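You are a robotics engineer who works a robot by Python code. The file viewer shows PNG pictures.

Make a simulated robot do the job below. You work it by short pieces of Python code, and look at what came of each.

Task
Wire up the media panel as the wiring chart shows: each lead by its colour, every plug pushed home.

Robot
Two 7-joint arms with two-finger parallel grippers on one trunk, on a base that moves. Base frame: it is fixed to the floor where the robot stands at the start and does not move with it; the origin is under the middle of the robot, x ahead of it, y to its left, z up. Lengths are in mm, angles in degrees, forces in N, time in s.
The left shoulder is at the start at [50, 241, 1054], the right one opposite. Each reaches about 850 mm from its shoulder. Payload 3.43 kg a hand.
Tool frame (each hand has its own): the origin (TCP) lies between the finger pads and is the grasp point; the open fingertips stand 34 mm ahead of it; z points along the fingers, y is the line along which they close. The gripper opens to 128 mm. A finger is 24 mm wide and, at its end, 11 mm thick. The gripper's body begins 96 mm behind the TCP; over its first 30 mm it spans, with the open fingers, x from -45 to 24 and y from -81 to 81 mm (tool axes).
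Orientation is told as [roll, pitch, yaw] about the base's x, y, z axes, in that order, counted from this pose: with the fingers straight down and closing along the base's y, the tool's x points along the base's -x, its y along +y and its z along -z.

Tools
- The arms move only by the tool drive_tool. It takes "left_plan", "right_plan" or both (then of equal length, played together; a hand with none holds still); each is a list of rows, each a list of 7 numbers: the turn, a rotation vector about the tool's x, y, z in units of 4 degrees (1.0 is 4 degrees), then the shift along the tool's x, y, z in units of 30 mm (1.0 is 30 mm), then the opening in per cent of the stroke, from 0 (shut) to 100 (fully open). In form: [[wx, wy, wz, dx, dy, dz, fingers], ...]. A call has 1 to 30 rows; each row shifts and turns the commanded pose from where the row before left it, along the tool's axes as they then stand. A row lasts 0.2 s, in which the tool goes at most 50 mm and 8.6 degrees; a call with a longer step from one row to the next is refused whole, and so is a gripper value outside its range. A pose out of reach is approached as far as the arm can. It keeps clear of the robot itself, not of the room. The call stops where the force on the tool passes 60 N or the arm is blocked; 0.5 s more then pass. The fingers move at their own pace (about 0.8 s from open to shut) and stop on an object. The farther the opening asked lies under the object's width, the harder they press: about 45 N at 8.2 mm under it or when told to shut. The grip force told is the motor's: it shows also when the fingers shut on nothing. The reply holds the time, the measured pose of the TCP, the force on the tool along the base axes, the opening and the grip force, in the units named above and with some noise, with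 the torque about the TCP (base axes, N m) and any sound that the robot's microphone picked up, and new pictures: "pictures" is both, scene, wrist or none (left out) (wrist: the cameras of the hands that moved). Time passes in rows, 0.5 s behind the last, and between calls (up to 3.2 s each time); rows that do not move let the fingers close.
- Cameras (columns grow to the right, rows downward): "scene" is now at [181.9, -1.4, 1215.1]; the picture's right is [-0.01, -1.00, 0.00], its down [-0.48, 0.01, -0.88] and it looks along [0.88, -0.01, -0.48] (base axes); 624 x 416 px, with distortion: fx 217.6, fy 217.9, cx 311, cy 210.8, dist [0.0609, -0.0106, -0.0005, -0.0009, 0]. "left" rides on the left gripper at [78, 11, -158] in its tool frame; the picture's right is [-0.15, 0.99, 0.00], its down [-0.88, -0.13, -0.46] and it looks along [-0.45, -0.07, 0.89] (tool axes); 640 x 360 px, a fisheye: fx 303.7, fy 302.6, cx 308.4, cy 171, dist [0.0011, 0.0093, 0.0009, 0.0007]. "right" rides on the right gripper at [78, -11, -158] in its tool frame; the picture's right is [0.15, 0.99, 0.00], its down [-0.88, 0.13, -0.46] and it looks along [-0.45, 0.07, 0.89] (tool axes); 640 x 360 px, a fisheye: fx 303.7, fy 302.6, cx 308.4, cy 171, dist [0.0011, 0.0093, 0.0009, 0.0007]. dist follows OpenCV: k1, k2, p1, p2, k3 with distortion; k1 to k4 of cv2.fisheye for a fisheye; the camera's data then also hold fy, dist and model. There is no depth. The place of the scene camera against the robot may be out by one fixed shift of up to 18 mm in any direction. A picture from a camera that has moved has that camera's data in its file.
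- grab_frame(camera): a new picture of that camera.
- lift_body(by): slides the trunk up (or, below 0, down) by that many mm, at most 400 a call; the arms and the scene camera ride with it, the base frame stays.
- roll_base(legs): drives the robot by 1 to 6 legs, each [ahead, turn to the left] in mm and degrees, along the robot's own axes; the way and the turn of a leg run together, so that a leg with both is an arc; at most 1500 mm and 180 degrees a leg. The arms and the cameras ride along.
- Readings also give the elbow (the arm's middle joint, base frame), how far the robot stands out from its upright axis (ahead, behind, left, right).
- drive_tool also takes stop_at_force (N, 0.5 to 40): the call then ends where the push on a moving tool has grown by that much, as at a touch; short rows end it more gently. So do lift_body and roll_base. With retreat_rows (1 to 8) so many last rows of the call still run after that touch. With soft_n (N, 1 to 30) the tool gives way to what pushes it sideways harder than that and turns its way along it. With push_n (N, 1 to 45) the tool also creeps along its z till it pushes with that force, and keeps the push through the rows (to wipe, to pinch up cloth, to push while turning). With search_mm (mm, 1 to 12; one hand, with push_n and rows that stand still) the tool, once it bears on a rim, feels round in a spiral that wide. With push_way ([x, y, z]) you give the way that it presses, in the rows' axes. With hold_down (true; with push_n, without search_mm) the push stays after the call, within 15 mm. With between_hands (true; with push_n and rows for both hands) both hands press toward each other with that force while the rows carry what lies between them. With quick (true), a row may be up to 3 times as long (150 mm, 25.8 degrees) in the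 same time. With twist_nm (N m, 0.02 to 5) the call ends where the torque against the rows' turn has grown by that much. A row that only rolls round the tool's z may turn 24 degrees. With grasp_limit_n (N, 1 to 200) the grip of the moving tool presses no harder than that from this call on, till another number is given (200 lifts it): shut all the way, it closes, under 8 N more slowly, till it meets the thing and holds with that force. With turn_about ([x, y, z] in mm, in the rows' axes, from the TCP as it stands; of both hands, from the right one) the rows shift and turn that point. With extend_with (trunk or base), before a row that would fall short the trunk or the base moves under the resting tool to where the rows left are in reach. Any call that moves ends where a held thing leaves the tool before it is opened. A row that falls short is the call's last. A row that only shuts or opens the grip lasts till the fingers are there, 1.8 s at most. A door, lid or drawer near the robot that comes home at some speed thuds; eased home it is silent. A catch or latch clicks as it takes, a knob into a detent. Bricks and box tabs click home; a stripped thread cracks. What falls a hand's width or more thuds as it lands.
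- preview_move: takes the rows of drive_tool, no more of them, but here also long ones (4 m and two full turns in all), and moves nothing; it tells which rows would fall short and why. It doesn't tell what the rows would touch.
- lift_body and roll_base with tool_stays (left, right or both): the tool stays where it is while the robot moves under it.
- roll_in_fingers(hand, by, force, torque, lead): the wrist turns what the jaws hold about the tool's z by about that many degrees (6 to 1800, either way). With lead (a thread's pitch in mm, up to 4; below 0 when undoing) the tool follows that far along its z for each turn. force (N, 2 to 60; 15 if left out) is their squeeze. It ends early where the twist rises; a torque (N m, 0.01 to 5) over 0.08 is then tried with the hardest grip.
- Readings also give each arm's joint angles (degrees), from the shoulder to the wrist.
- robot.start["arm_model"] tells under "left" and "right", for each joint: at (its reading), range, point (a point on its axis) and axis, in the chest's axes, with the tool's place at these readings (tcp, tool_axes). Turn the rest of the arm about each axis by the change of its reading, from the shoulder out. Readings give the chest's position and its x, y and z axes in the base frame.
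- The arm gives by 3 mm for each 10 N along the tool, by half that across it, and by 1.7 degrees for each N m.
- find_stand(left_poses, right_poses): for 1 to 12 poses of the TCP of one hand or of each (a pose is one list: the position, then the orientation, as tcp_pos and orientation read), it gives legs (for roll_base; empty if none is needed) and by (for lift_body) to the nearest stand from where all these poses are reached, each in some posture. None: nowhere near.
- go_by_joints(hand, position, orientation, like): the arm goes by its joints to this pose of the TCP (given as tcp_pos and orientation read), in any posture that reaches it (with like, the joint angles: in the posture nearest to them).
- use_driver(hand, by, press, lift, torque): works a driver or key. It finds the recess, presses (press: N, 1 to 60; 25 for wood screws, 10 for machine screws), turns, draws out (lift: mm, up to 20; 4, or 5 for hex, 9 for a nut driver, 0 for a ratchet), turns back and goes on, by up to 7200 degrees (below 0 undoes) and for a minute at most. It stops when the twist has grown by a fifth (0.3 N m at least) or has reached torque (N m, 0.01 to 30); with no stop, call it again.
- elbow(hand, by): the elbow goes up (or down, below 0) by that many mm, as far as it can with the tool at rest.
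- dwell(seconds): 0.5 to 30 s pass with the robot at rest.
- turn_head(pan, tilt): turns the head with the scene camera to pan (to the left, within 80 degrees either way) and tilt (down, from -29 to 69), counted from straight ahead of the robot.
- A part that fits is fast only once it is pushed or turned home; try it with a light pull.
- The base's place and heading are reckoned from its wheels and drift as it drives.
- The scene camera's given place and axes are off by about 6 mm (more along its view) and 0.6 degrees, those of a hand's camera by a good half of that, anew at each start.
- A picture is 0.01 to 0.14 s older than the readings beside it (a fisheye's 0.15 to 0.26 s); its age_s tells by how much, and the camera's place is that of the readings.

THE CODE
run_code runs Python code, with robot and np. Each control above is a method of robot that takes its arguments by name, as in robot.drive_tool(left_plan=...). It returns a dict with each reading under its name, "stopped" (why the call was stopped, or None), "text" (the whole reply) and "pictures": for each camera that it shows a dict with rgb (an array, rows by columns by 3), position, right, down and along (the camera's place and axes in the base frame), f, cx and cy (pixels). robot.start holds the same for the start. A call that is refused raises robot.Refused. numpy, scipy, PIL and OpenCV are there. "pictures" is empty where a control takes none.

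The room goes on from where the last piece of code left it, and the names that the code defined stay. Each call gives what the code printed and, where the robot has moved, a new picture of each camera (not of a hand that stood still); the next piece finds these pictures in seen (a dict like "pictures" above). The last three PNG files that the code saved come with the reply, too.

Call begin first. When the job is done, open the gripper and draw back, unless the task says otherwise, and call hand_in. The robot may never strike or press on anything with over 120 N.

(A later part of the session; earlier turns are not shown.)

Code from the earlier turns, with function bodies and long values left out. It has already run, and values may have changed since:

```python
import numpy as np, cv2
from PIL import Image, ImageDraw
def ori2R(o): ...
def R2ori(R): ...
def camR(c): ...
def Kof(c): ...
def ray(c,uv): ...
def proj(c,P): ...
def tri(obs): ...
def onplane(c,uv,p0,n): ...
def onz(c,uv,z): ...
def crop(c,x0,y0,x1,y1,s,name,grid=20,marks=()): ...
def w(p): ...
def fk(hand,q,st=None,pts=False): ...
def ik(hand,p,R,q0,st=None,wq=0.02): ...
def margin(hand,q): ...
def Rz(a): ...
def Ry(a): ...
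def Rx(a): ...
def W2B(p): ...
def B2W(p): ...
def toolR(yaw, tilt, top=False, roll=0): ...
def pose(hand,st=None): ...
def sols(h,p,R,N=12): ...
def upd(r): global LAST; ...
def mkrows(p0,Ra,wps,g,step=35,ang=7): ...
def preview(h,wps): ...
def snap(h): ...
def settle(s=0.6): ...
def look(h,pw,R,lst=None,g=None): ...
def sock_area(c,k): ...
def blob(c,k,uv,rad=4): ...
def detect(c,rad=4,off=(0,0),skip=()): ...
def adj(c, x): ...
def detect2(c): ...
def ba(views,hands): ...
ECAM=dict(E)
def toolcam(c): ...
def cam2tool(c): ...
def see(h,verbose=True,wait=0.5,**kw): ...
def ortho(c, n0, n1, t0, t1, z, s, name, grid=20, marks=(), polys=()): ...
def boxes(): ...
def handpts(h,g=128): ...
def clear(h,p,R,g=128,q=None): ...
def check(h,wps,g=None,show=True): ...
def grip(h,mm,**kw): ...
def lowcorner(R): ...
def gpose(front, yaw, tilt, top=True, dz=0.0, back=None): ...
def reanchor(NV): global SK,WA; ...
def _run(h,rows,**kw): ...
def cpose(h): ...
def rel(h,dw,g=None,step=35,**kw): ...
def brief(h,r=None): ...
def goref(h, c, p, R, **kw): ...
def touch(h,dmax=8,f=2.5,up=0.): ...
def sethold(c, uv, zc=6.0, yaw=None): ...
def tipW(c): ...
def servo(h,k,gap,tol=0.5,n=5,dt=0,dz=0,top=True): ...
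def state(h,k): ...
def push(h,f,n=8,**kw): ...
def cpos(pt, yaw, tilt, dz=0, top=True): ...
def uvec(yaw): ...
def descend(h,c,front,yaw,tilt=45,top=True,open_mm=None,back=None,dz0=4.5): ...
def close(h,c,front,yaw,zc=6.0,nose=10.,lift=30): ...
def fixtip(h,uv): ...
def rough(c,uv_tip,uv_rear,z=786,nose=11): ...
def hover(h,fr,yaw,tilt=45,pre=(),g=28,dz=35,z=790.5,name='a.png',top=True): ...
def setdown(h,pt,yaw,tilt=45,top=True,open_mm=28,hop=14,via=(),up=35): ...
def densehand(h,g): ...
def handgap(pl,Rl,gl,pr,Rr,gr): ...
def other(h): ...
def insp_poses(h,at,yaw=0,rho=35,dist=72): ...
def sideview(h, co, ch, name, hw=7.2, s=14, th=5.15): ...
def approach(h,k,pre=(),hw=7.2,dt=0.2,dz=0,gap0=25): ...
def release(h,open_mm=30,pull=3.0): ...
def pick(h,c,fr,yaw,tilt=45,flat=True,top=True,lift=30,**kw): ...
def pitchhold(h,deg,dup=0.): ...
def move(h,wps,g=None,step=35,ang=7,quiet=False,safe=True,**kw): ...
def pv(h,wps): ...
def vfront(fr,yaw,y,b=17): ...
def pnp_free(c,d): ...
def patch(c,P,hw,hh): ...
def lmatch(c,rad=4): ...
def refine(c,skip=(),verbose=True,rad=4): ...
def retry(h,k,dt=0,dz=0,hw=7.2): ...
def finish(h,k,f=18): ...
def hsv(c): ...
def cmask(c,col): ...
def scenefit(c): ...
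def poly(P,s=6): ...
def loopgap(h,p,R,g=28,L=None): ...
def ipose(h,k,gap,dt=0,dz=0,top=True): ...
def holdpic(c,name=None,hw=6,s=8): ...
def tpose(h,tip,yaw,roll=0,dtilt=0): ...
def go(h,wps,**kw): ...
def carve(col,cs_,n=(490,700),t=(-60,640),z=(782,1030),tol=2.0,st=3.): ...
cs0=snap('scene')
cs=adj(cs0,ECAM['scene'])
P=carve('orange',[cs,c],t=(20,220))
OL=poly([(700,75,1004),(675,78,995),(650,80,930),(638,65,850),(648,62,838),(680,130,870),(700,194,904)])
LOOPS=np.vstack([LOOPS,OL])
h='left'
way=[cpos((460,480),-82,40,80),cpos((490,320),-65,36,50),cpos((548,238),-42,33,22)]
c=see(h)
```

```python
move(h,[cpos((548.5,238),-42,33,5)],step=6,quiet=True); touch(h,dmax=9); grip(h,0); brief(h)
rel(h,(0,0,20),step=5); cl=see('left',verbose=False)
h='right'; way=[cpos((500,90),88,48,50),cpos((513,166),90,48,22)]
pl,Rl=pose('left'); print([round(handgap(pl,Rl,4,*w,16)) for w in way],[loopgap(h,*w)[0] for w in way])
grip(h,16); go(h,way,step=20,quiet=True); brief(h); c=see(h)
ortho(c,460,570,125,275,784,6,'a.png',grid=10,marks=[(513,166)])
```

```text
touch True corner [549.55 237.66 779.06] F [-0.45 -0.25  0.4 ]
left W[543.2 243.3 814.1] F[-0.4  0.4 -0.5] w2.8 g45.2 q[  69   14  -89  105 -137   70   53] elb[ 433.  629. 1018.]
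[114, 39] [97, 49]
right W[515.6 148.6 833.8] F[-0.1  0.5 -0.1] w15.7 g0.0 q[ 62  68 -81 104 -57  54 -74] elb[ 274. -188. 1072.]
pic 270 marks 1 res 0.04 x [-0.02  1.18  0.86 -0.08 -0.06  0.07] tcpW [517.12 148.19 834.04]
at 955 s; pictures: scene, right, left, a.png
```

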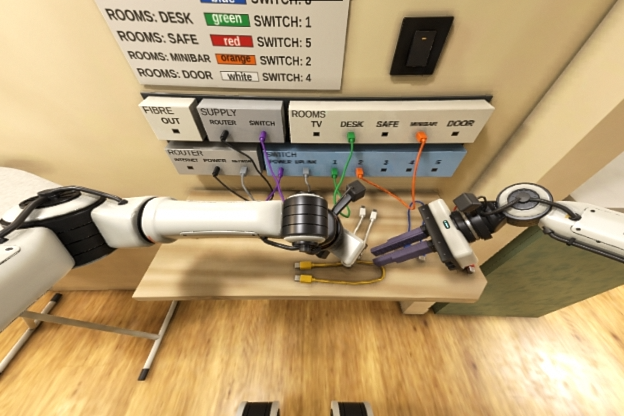

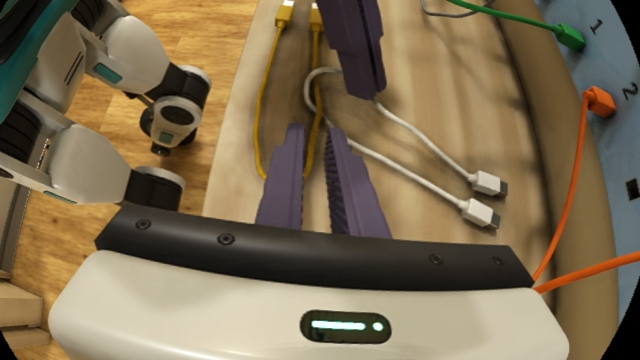

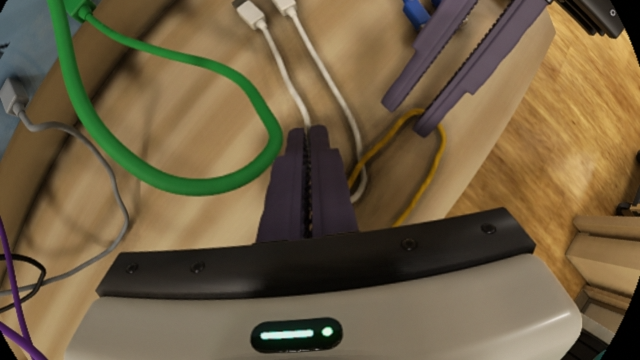

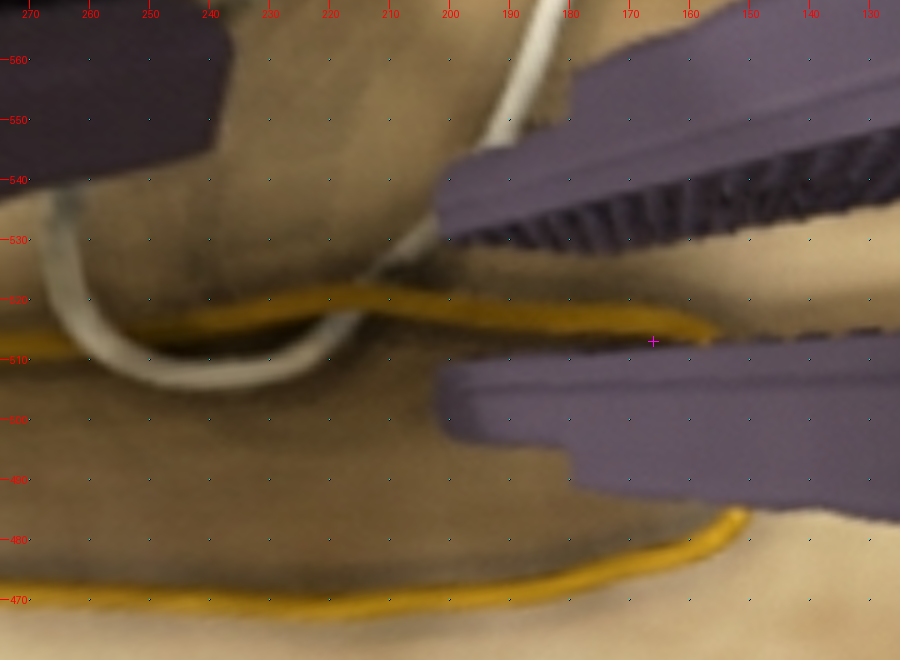

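```python
rel(h,(0,4,-16),step=6); touch(h,dmax=10); grip(h,0); brief(h)
rel(h,(0,0,25),step=6)
r=rel(h,(0,-70,5),step=5,stop_at_force=3); brief(h)
c=see(h,verbose=False); ortho(c,450,590,80,340,790,4,'a.png',grid=20)
```

```text
touch True corner [513.21 171.17 780.59] F [-0.57 -0.18  0.8 ]
right W[513.3 153.8 812.2] F[-0.7 -1.4 -0.2] w2.9 g45.4 q[ 62  66 -84 102 -56  51 -76] elb[ 276. -185. 1058.]
right W[513.7  82.6 841.5] F[ 0.6  0.8 -0.6] w2.8 g45.4 q[ 62  74 -80  99 -50  61 -84] elb[ 243. -202. 1081.]
at 964 s; pictures: scene, right, a.png
```

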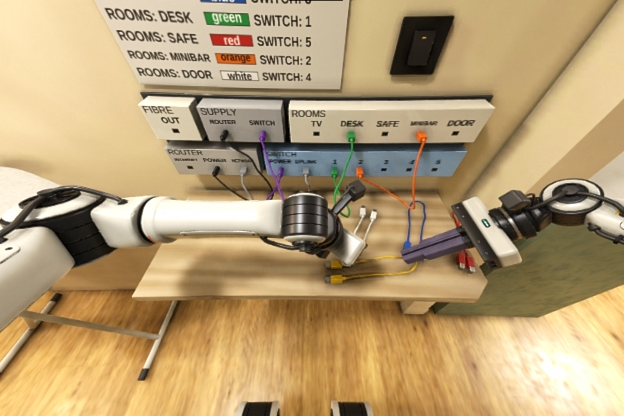

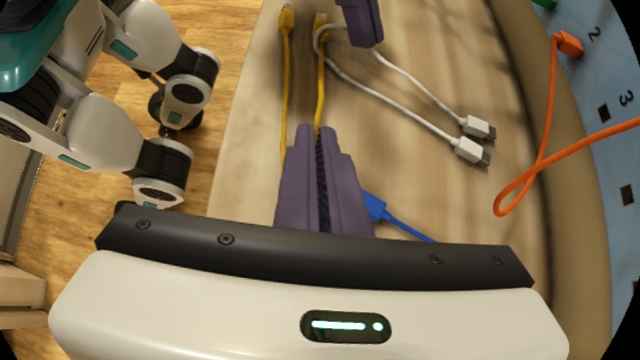

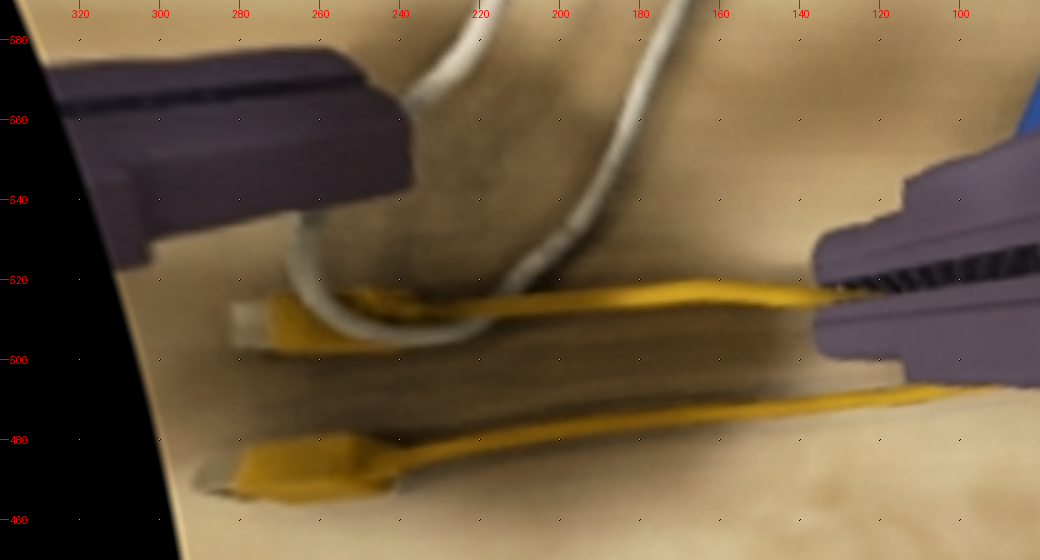

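```python
r=rel(h,(0,-25,20),step=4,stop_at_force=3); brief(h)
if not r['stopped']: r=rel(h,(0,-60,10),step=4,stop_at_force=3); brief(h)
c=see(h,verbose=False); ortho(c,450,590,20,280,790,4,'a.png',grid=20); cl=see('left',verbose=False)
Image.fromarray(cl['rgb']).resize((1280,720),Image.LANCZOS).save('b.png')
```

```text
right W[513.4  56.9 860.5] F[ 0.3 -0.1 -0.5] w2.8 g45.4 q[ 64  76 -78  97 -48  66 -86] elb[ 235. -204. 1089.]
right W[512.8  -3.4 870.8] F[ 0.3 -0.2 -0.4] w2.4 g45.3 q[ 63  79 -76  89 -45  75 -93] elb[ 224. -210. 1094.]
at 971 s; pictures: scene, right, a.png, b.png
```

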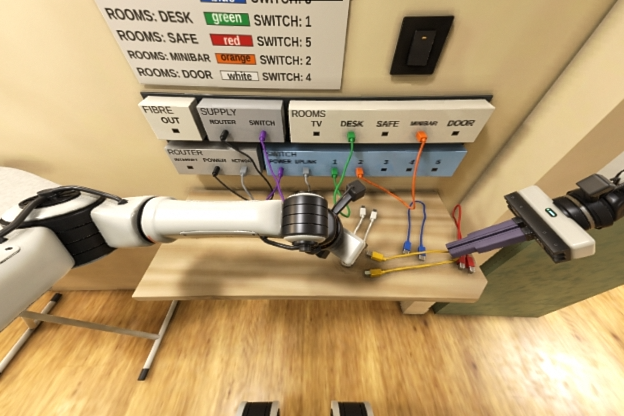

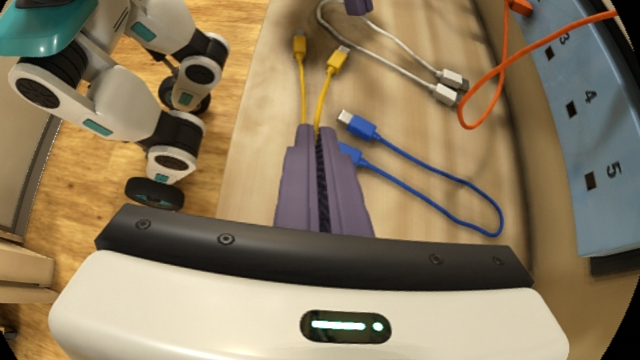

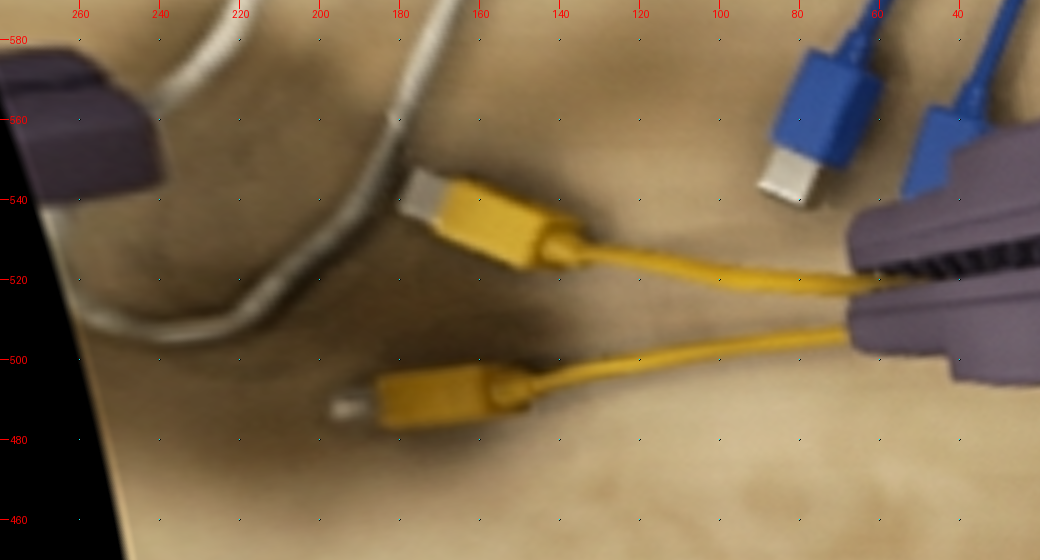

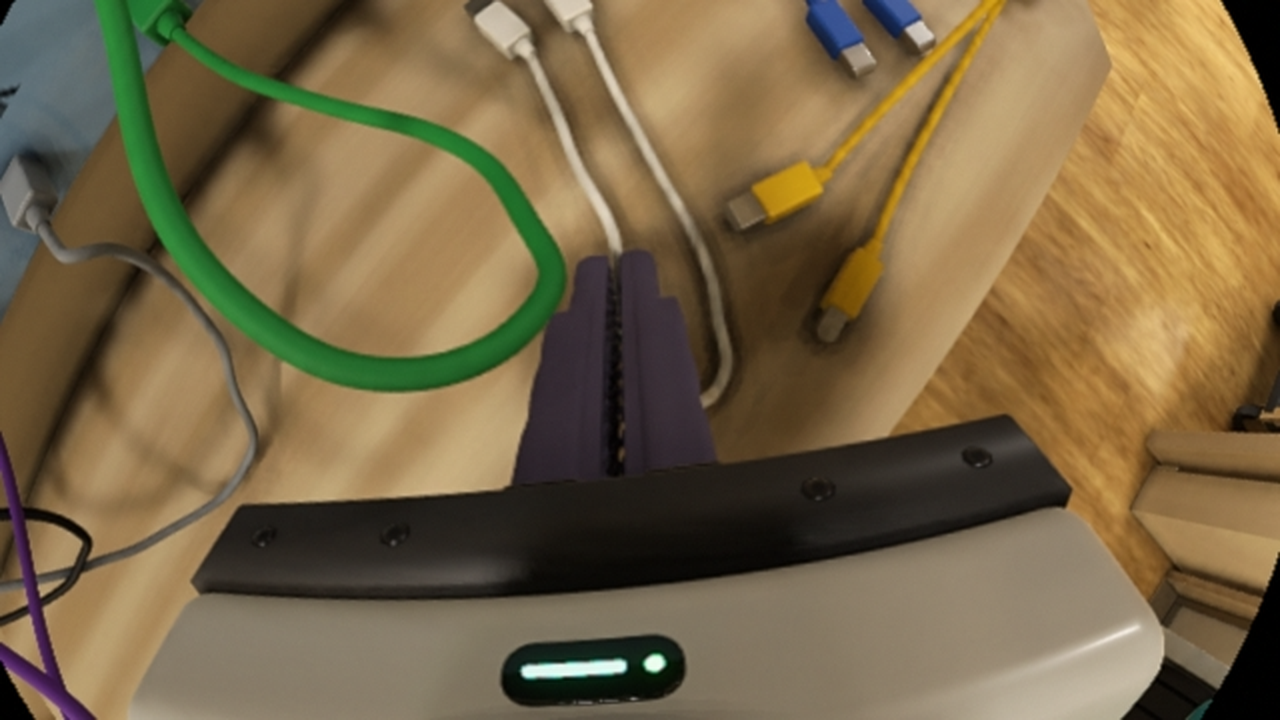

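```python
h='left'
rel(h,(0,0,-15),step=5); grip(h,16)
way=[cpos((540,243),-42,33,22),cpos((470,330),-68,36,35),cpos((455,480),-82,40,80),(W2B((450,700,960)),toolR(-65,55,True))]
print([loopgap(h,*w)[0] for w in way]); check(h,way)
go(h,way,step=20,quiet=True); brief(h)
```

```text
[34, 11, 94, 265]
check [(22.0, ('shelf', 'finger')), (100.9, ('board', 'body')), (106.1, ('board', 'finger')), (113.1, ('board', 'arm'))] ikerr 0.0 margin 11 q [ 79. 109. -88. 112. -35.  62. -81.]
left W[450.9 701.9 960.6] F[0.2 0.2 0.2] w15.8 g0.1 q[ 78 108 -86 112 -35  62 -80] elb[  72.  876. 1142.]
at 979 s; pictures: scene, left
```

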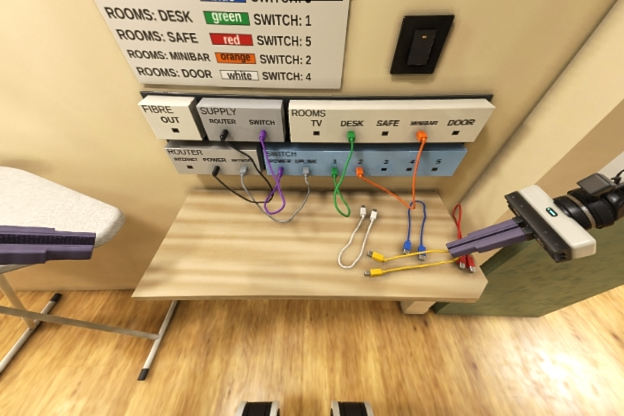

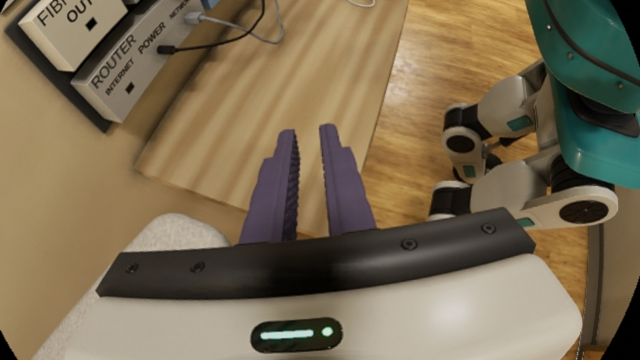

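```python
h='right'
way=[cpos((490,20),90,48,110),cpos((470,60),90,48,170)]
go(h,way,step=10,quiet=True); brief(h)
cs=adj(snap('scene'),ECAM['scene']); crop(cs,330,190,500,310,6,'a.png',grid=10)
```

```text
right W[471.7  42.4 981.6] F[-0.1 -0.8 -0.4] w2.6 g45.1 q[ 72  87 -69 108 -44  78 -74] elb[ 183. -219. 1121.]
at 982 s; pictures: scene, right, a.png
```

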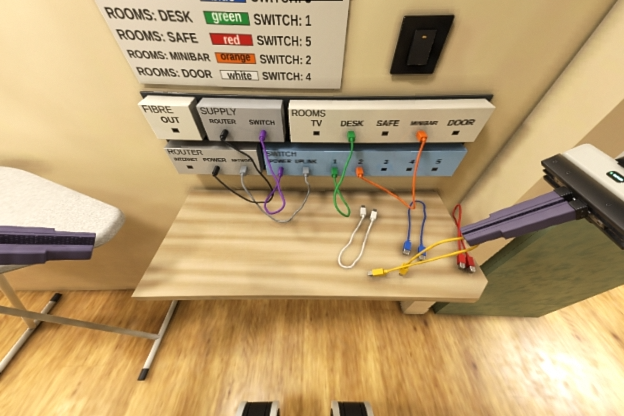

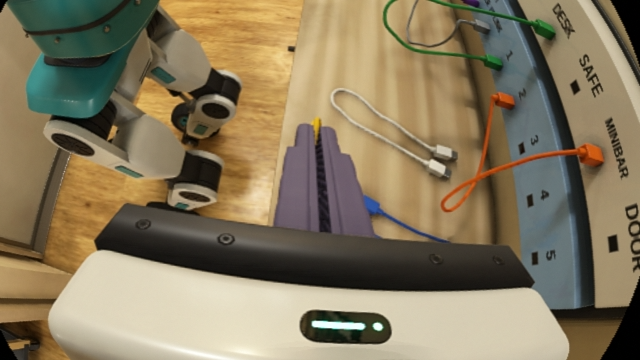

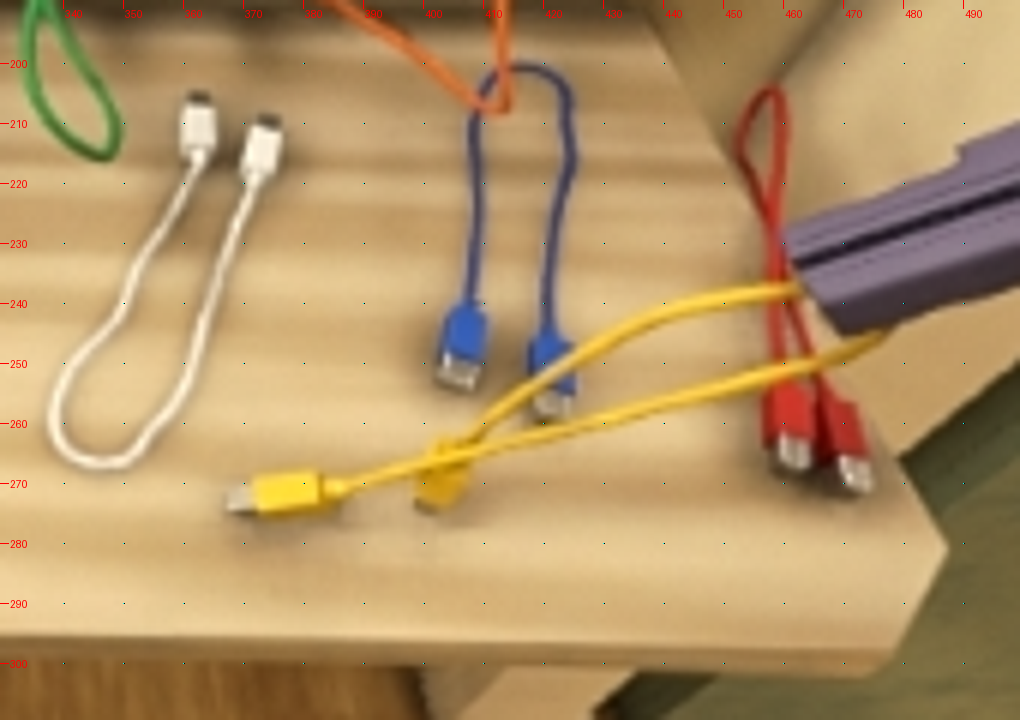

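```python
way=[cpos((465,70),90,48,215),cpos((452,250),88,46,215),cpos((455,400),82,45,215),cpos((490,480),72,45,215)]
print([loopgap(h,*w)[0] for w in way]); check(h,way)
go(h,way,step=14,quiet=True); brief(h); settle(1.0)
cs=adj(snap('scene'),ECAM['scene']); crop(cs,130,170,330,310,5,'a.png',grid=10); cl=see('left')
Image.fromarray(cl['rgb']).resize((1280,720),Image.LANCZOS).save('b.png')
```

```text
[173, 107, 77, 93]
check [(114.0, ('stub', 'body')), (119.1, ('stub', 'wrist')), (129.1, ('stub', 'arm')), (178.5, ('panel', 'body'))] ikerr 0.0 margin 15 q [  94.   19.  -81.  115. -102.   57.   29.]
right W[ 485.8  466.6 1027.8] F[-0.3 -0.3 -0.1] w2.8 g44.6 q[  96   19  -83  115 -102   55   30] elb[ 444.    7. 1162.]
pic 276 marks 5 res 0.26 x [-0.27 -0.09 -1.28  0.12 -0.03 -0.01] tcpW [451.01 702.75 959.85]
at 992 s; pictures: scene, right, a.png, b.png
```

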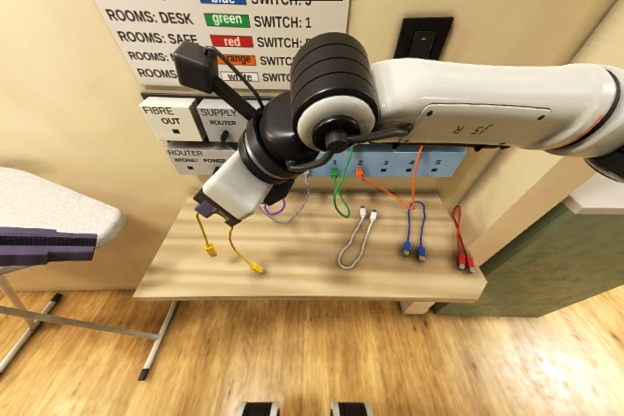

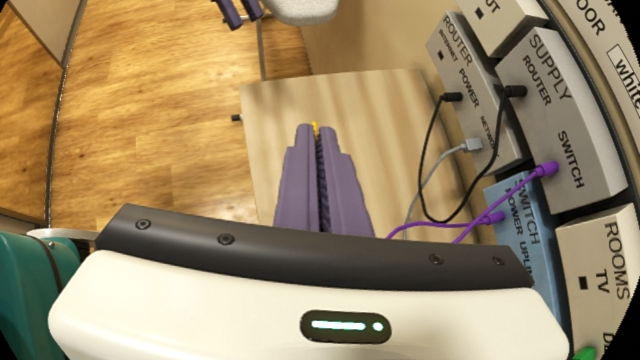

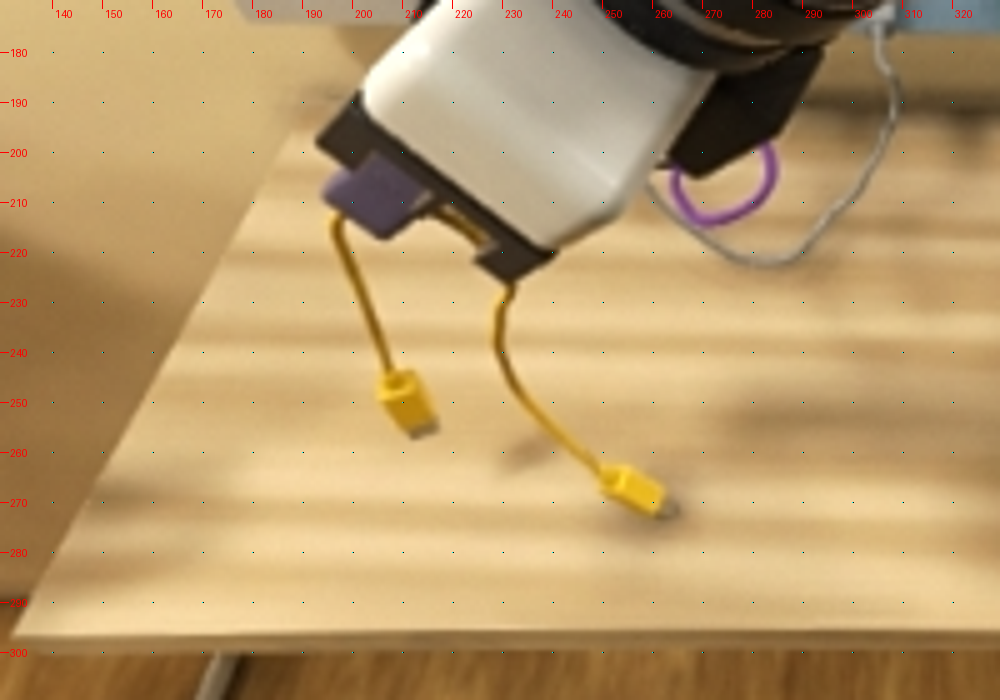

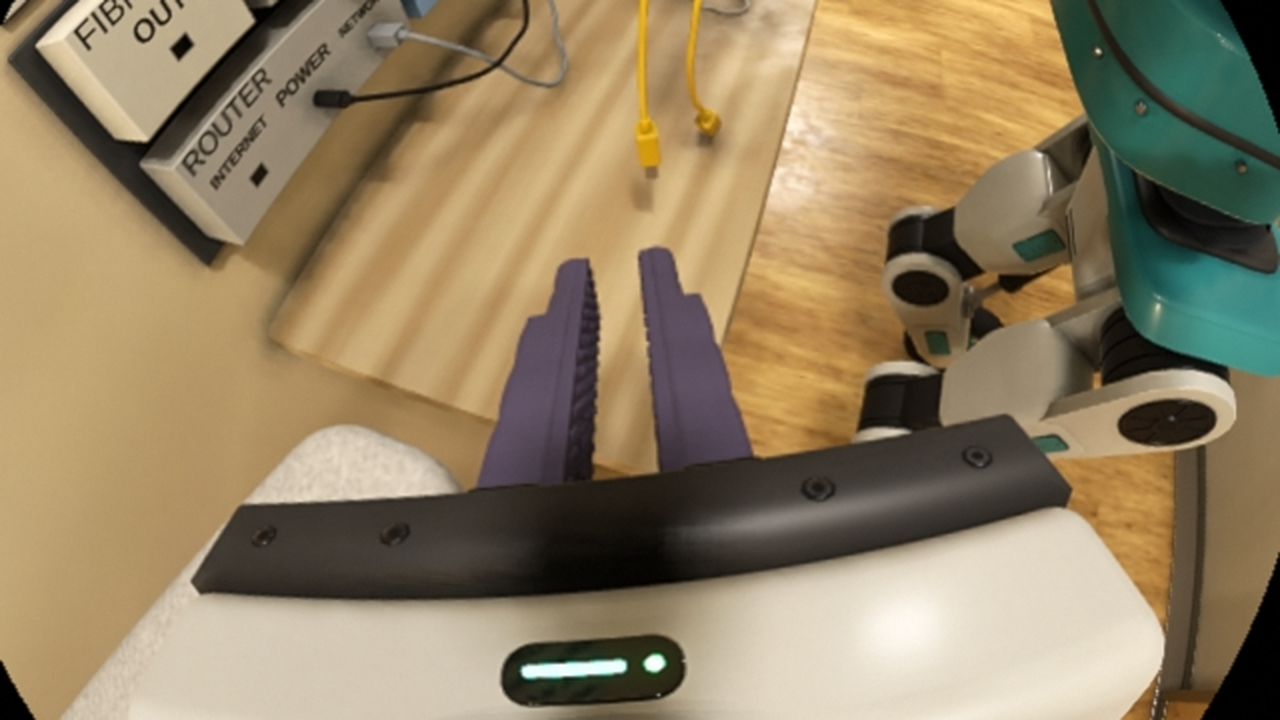

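```python
go('left',[(W2B((450,770,1000)),toolR(-60,58,True))],step=20,quiet=True)
way=[cpos((500,490),66,45,262),cpos((590,595),50,45,262)]
print([loopgap(h,*w)[0] for w in way]); check(h,way)
go(h,way,step=10,quiet=True); brief(h); settle(1.5)
cs=adj(snap('scene'),ECAM['scene']); crop(cs,110,130,310,300,5,'a.png',grid=10); cl=see('left')
Image.fromarray(cl['rgb']).resize((1280,720),Image.LANCZOS).save('b.png')
```

```text
[127, 145]
check [(115.2, ('panel', 'finger')), (148.9, ('panel', 'body')), (155.7, ('wall', 'body')), (155.7, ('wall', 'finger'))] ikerr 0.0 margin 14 q [ 105.   -9.  -85.   78. -106.   61.   44.]
right W[ 578.   582.8 1074.5] F[ 0.1 -0.1 -0.6] w3.1 g44.8 q[ 104   -9  -84   78 -108   62   45] elb[ 445.  158. 1202.]
pic 278 marks 5 res 0.28 x [ 0.05 -0.26 -1.06  0.13  0.04  0.01] tcpW [449.03 770.45 999.38]
at 1000 s; pictures: scene, right, left, a.png, b.png
```

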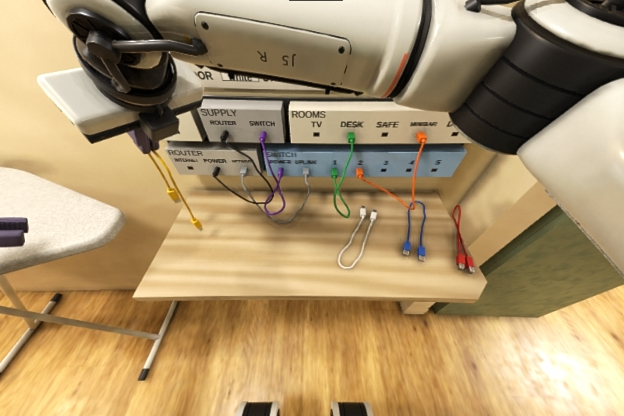

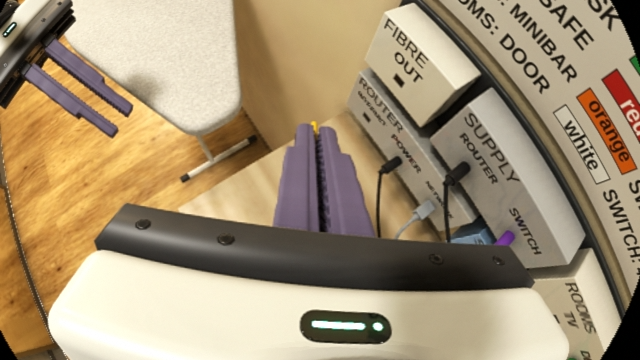

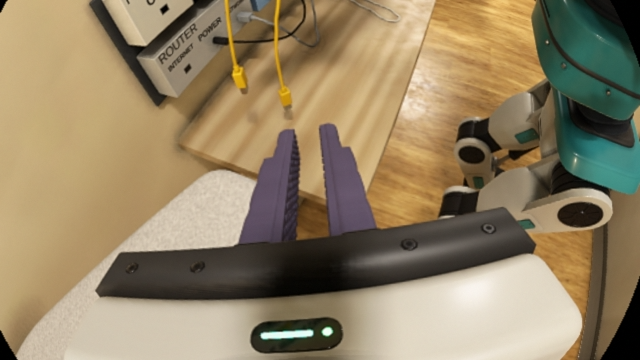

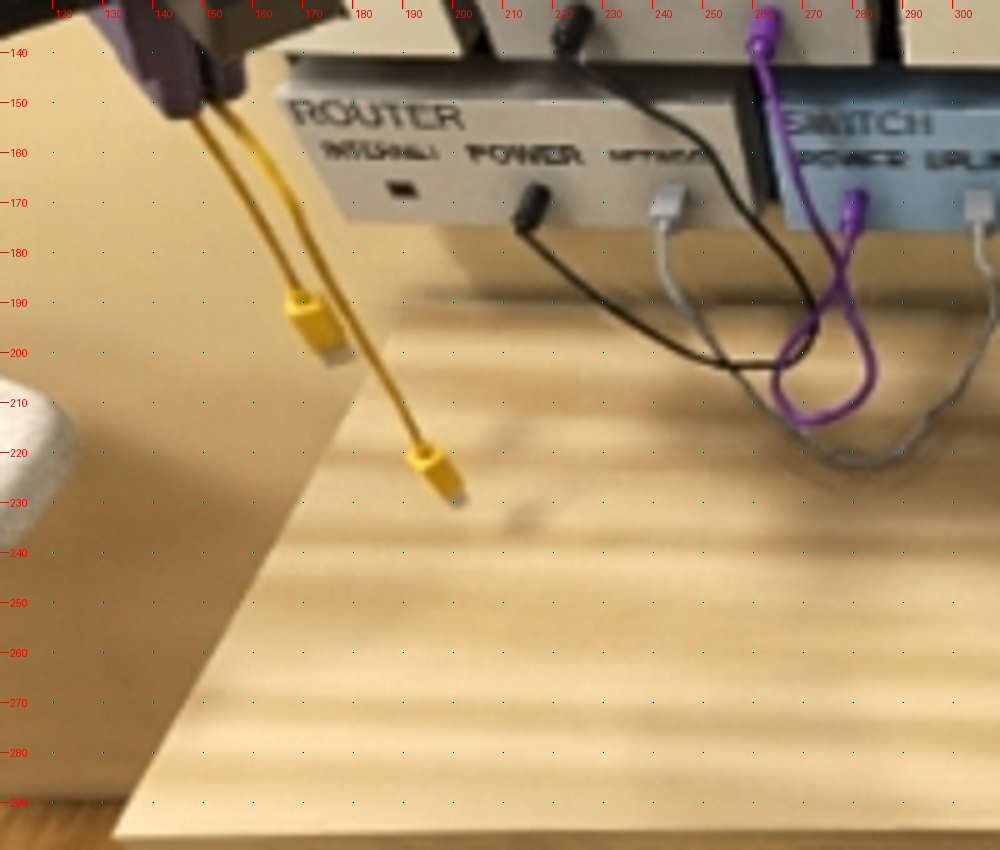

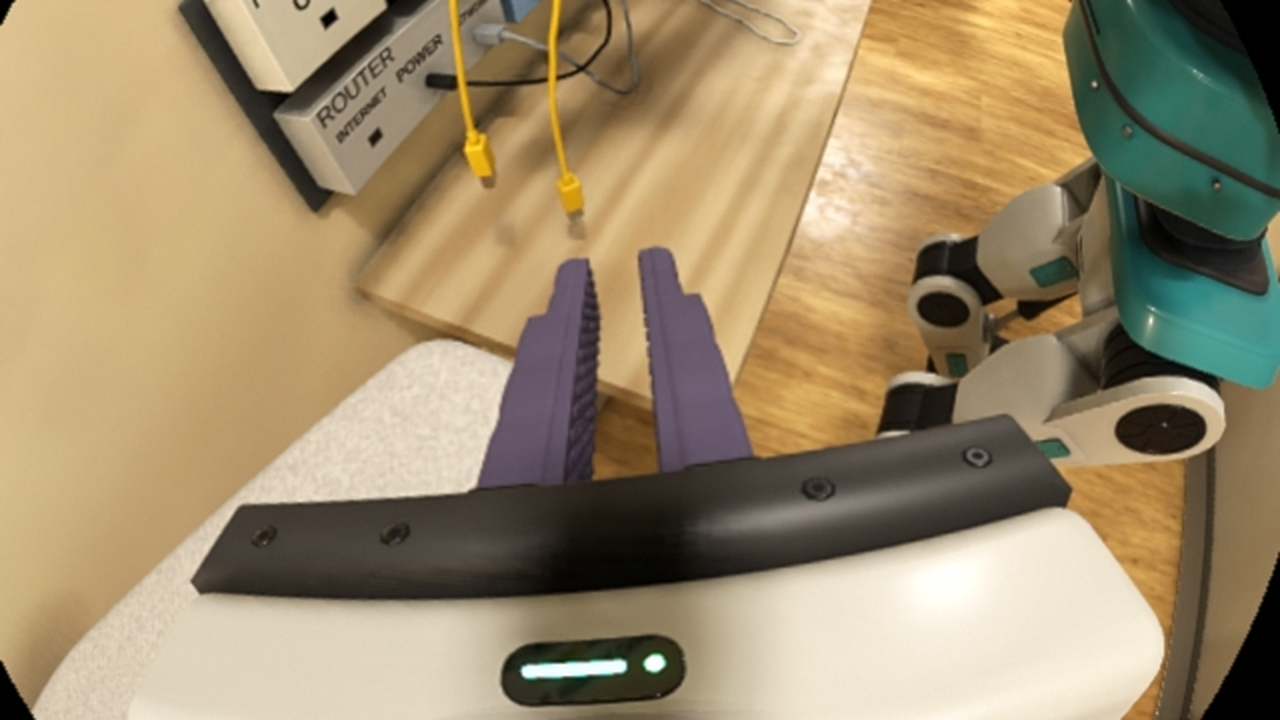

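```python
u=uvec(50)[:2]; s0=np.array([590,595.])
way=[cpos(s0-b*u,50,45,z) for z,b in ((240,3),(205,28),(175,55),(140,100),(90,150),(40,178),(8,188))]
print([loopgap(h,*w)[0] for w in way]); check(h,way)
go(h,way,step=9,quiet=True); brief(h)
c=see(h); ortho(c,430,680,400,680,785,3.5,'a.png',grid=20)
```

```text
[126, 97, 72, 54, 48, 57, 76]
check [(8.0, ('shelf', 'finger')), (76.6, ('shelf', 'body')), (117.1, ('panel', 'finger')), (134.3, ('shelf', 'wrist'))] ikerr 0.0 margin 7 q [  77.   14. -109.  122. -157.   63.   78.]
right W[458.9 438.8 822.5] F[-0.4  0.6  2.2] w2.9 g45.1 q[  79   14 -110  122 -157   62   80] elb[ 448.   38. 1064.]
pic 279 marks 0 res 0.00 x [0. 0. 0. 0. 0. 0.] tcpW [458.56 438.73 822.3 ]
at 1009 s; pictures: scene, right, a.png
```

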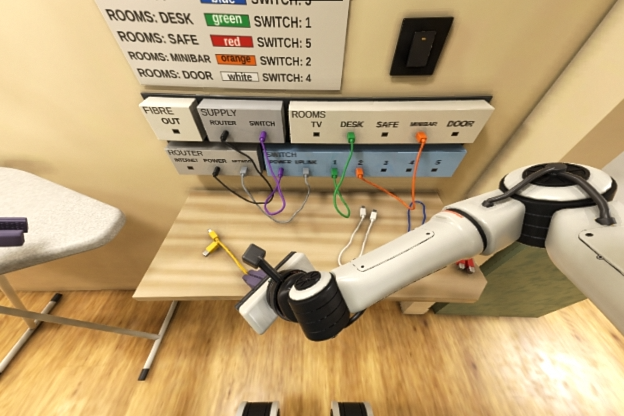

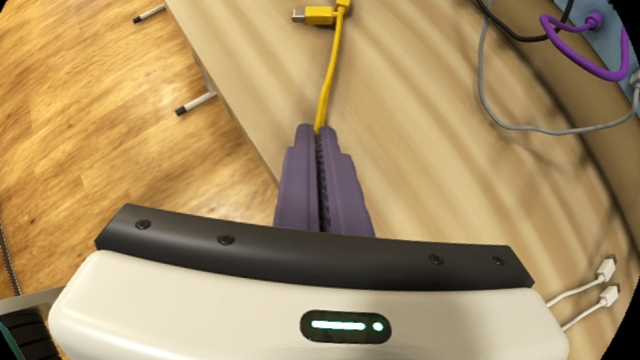

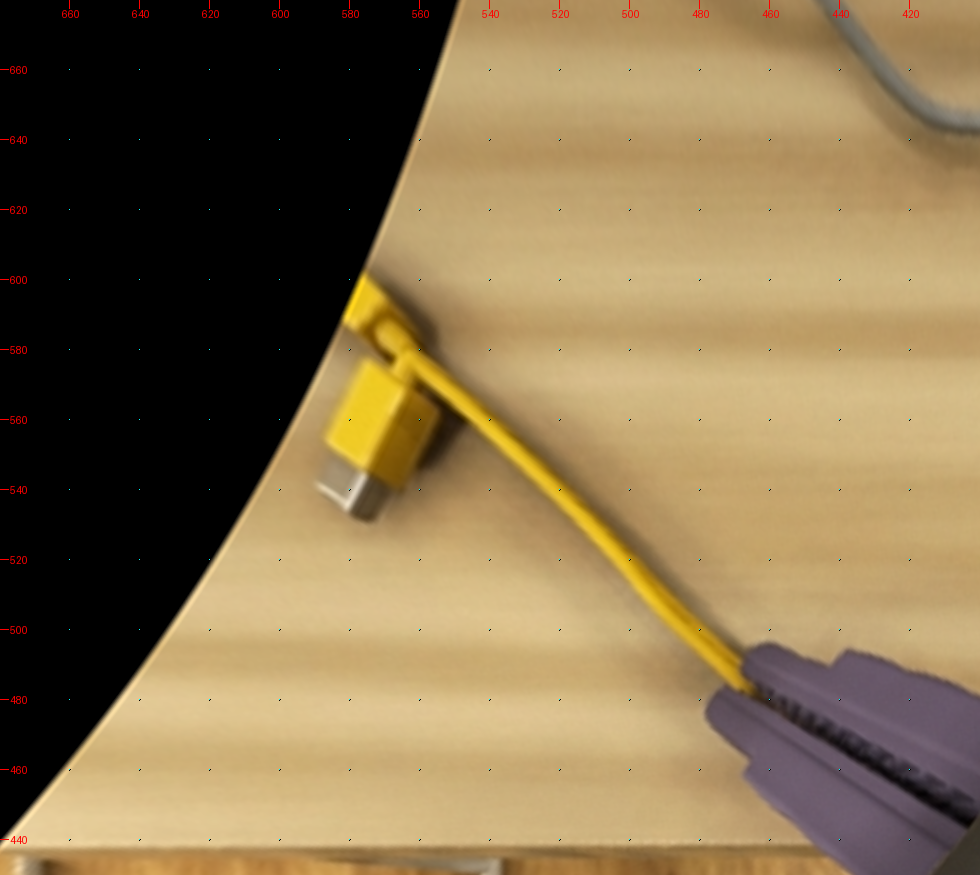

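```python
way=[cpos((469,451),52,45,38),cpos((490,425),56,45,34),cpos((500,405),58,45,18),cpos((490,385),58,45,8)]
print([loopgap(h,*w)[0] for w in way]); check(h,way)
go(h,way,step=6,quiet=True); brief(h)
c=see(h); ortho(c,430,680,360,640,785,3.5,'a.png',grid=20)
```

```text
[64, 69, 46, 45]
check [(8.0, ('shelf', 'finger')), (76.6, ('shelf', 'body')), (125.2, ('shelf', 'wrist')), (167.2, ('shelf', 'arm'))] ikerr 0.0 margin 9 q [  85.   30. -115.  126. -155.   44.   67.]
right W[482.1 372.  819.9] F[-0.2  0.2 -0.5] w2.9 g44.7 q[  84   30 -114  126 -154   44   67] elb[ 423.  -47. 1089.]
pic 280 marks 0 res 0.00 x [0. 0. 0. 0. 0. 0.] tcpW [482.42 373.54 821.24]
at 1014 s; pictures: scene, right, a.png
```

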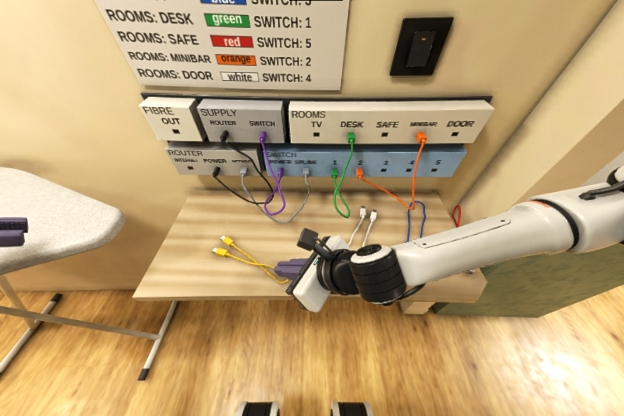

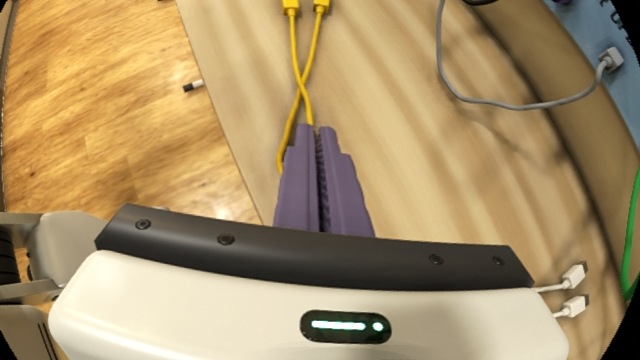

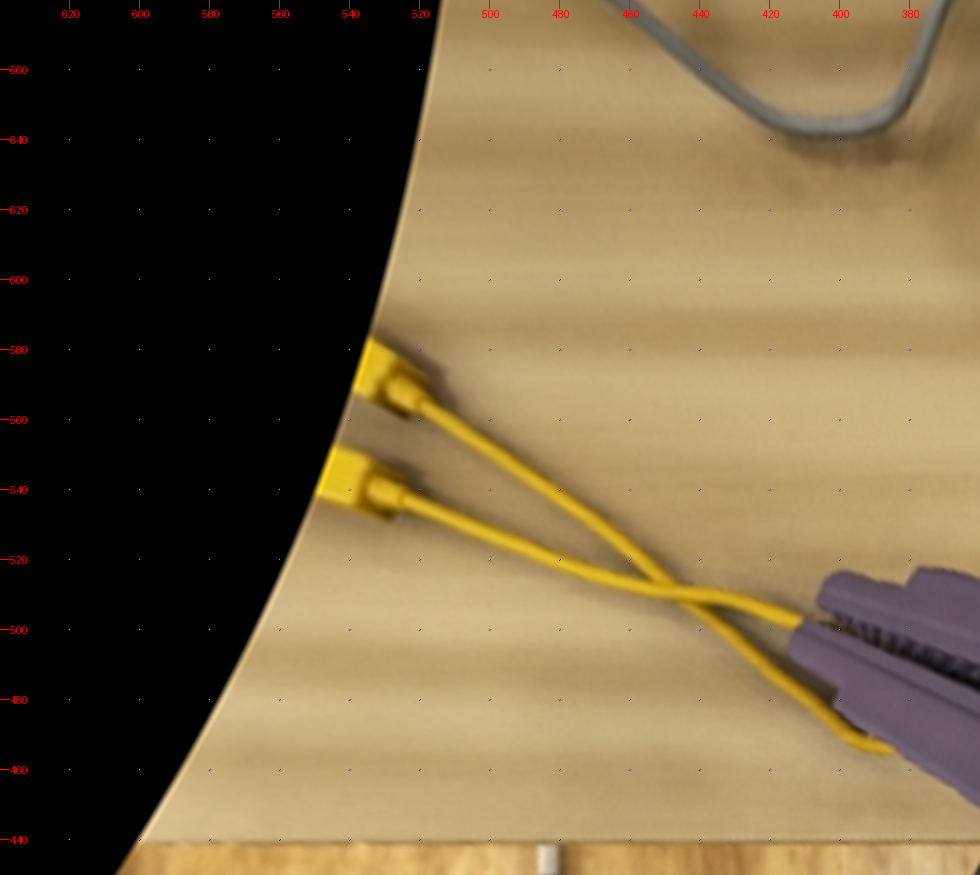

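```python
grip(h,14)
way=[cpos((487,380),60,45,30),cpos((455,300),80,45,70),cpos((470,60),80,45,150)]
print([loopgap(h,*w)[0] for w in way]); check(h,way)
go(h,way,step=15,quiet=True); brief(h)
cs=adj(snap('scene'),ECAM['scene']); ortho(cs,430,680,330,630,786,3.3,'a.png',grid=20)
```

```text
[43, 63, 153]
check [(30.0, ('shelf', 'finger')), (98.6, ('shelf', 'body')), (124.6, ('stub', 'body')), (145.8, ('stub', 'wrist'))] ikerr 0.1 margin 12 q [ 117.   93. -115.  116.  -51.   69.  -64.]
right W[469.6  43.9 962.3] F[-0.7 -0.3  1.1] w13.9 g0.1 q[ 113   93 -112  115  -51   69  -64] elb[ 157. -220. 1121.]
at 1021 s; pictures: scene, right, a.png
```

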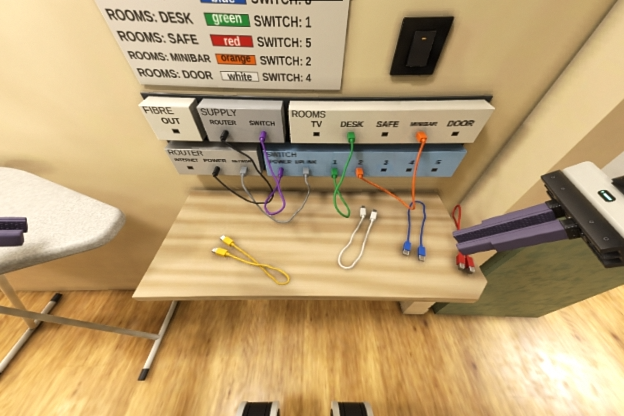

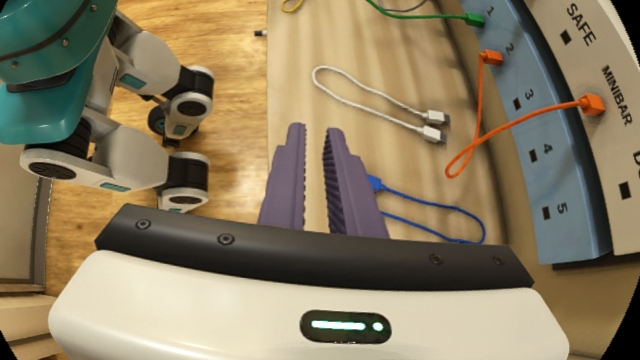

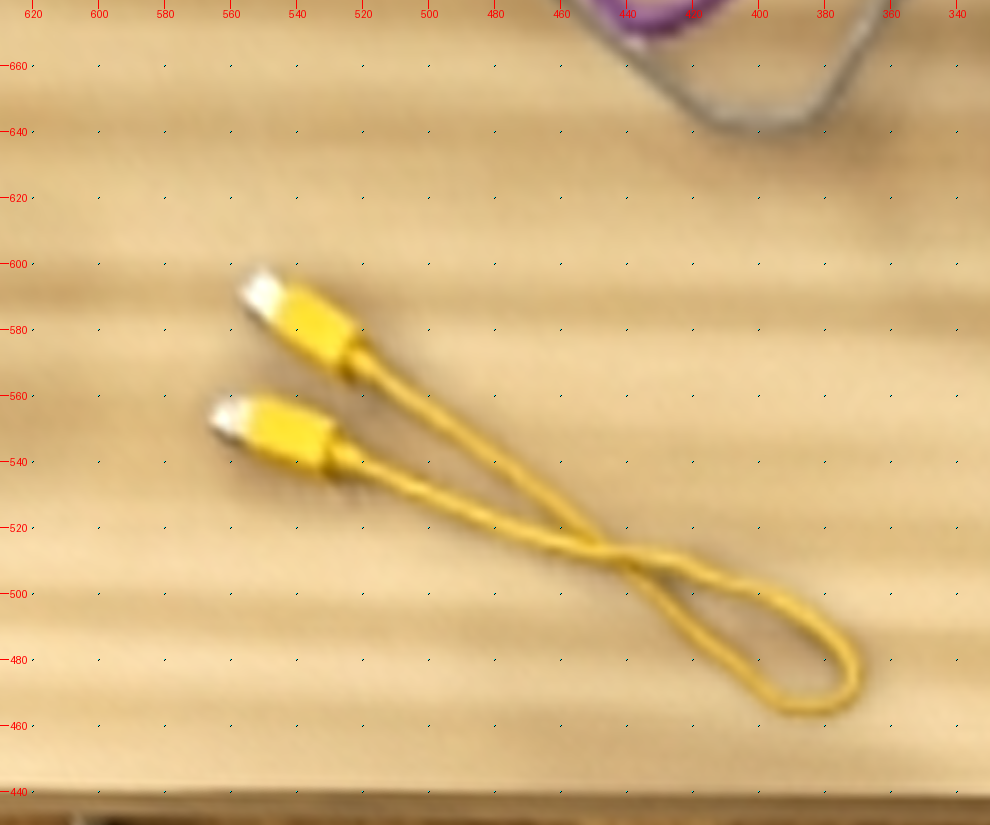

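```python
BL=poly([(700,515,1004),(675,505,990),(640,450,930),(630,425,880),(640,470,850),(690,560,895),(700,565,904)])
LOOPS=np.vstack([LOOPS,BL])
h='left'; fr=(550,553); py=72; vf=vfront(fr,py,62,b=15)
pre=[cpos((560,740),-30,35,150),cpos((590,670),10,32,110),cpos((560,600),48,38,60)]
way=pre+[gpose(vf,62,42,True,25)]
print([loopgap(h,*w)[0] for w in way]); check(h,way); grip(h,27)
go(h,way,step=20,quiet=True); brief(h); c=see(h); m=np.array(fr)-0*uvec(py)[:2]
ortho(c,525,605,505,585,790.7,9,'a.png',grid=10,marks=[fr])
```

```text
[200, 117, 44, 3]
check [(25.0, ('shelf', 'finger')), (66.4, ('board', 'finger')), (99.5, ('shelf', 'body')), (111.2, ('board', 'arm'))] ikerr 0.0 margin 0 q [  82.   23. -102.  110. -123.  115.  149.]
left W[533.9 522.9 838.2] F[-1.  -0.4  0.3] w27.1 g0.0 q[  82   22 -103  110 -123  116  150] elb[ 440.  674. 1078.]
pic 282 marks 0 res 0.00 x [0. 0. 0. 0. 0. 0.] tcpW [533.88 522.68 836.65]
at 1027 s; pictures: scene, left, a.png
```

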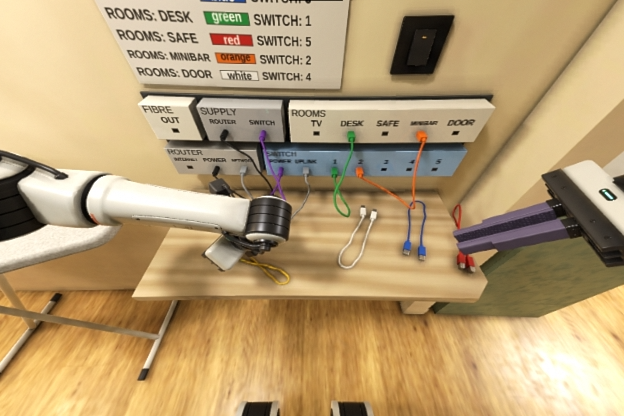

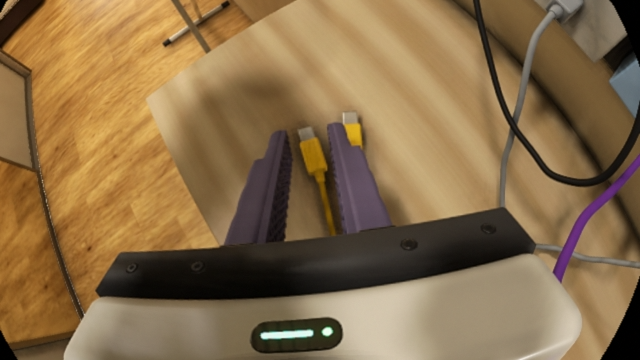

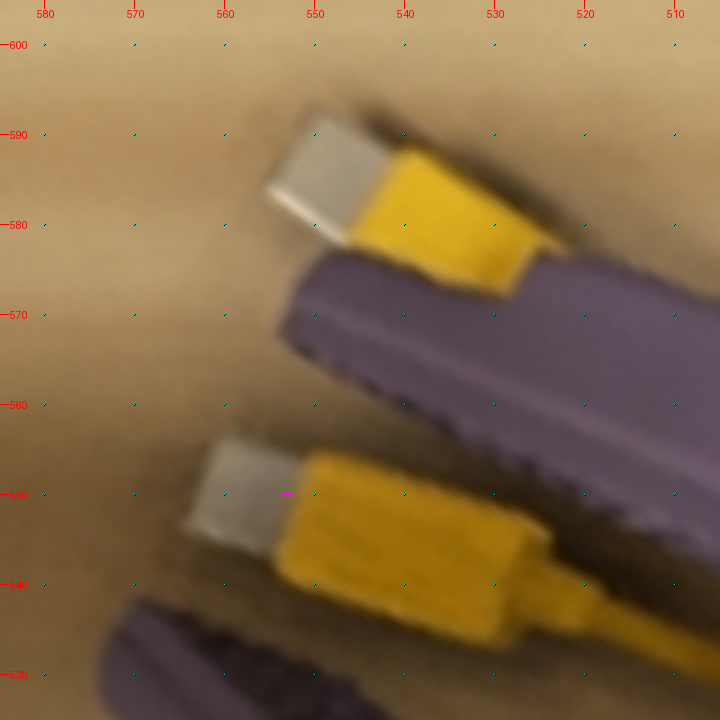

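```python
fr=(548,552); py=71.5; vf=vfront(fr,py,58,b=14)
grip(h,25)
c2=pick(h,c,vf,58,41,lift=20)
```

```text
touch True corner [541.87 531.78 786.54] F [-1.16  0.37  2.9 ]
corner [540.5  532.41 785.37] front ahead 21.0 left 0.7 0
left W[534.7 520.1 820. ] F[1.1 0.2 3.1] w13.7 g45.1 q[  86   22 -111  112 -122  107  151] elb[ 445.  670. 1098.]
width 13.7 F [ 0.66 -0.11 -1.  ]
at 1034 s; pictures: scene, left, a.png
```

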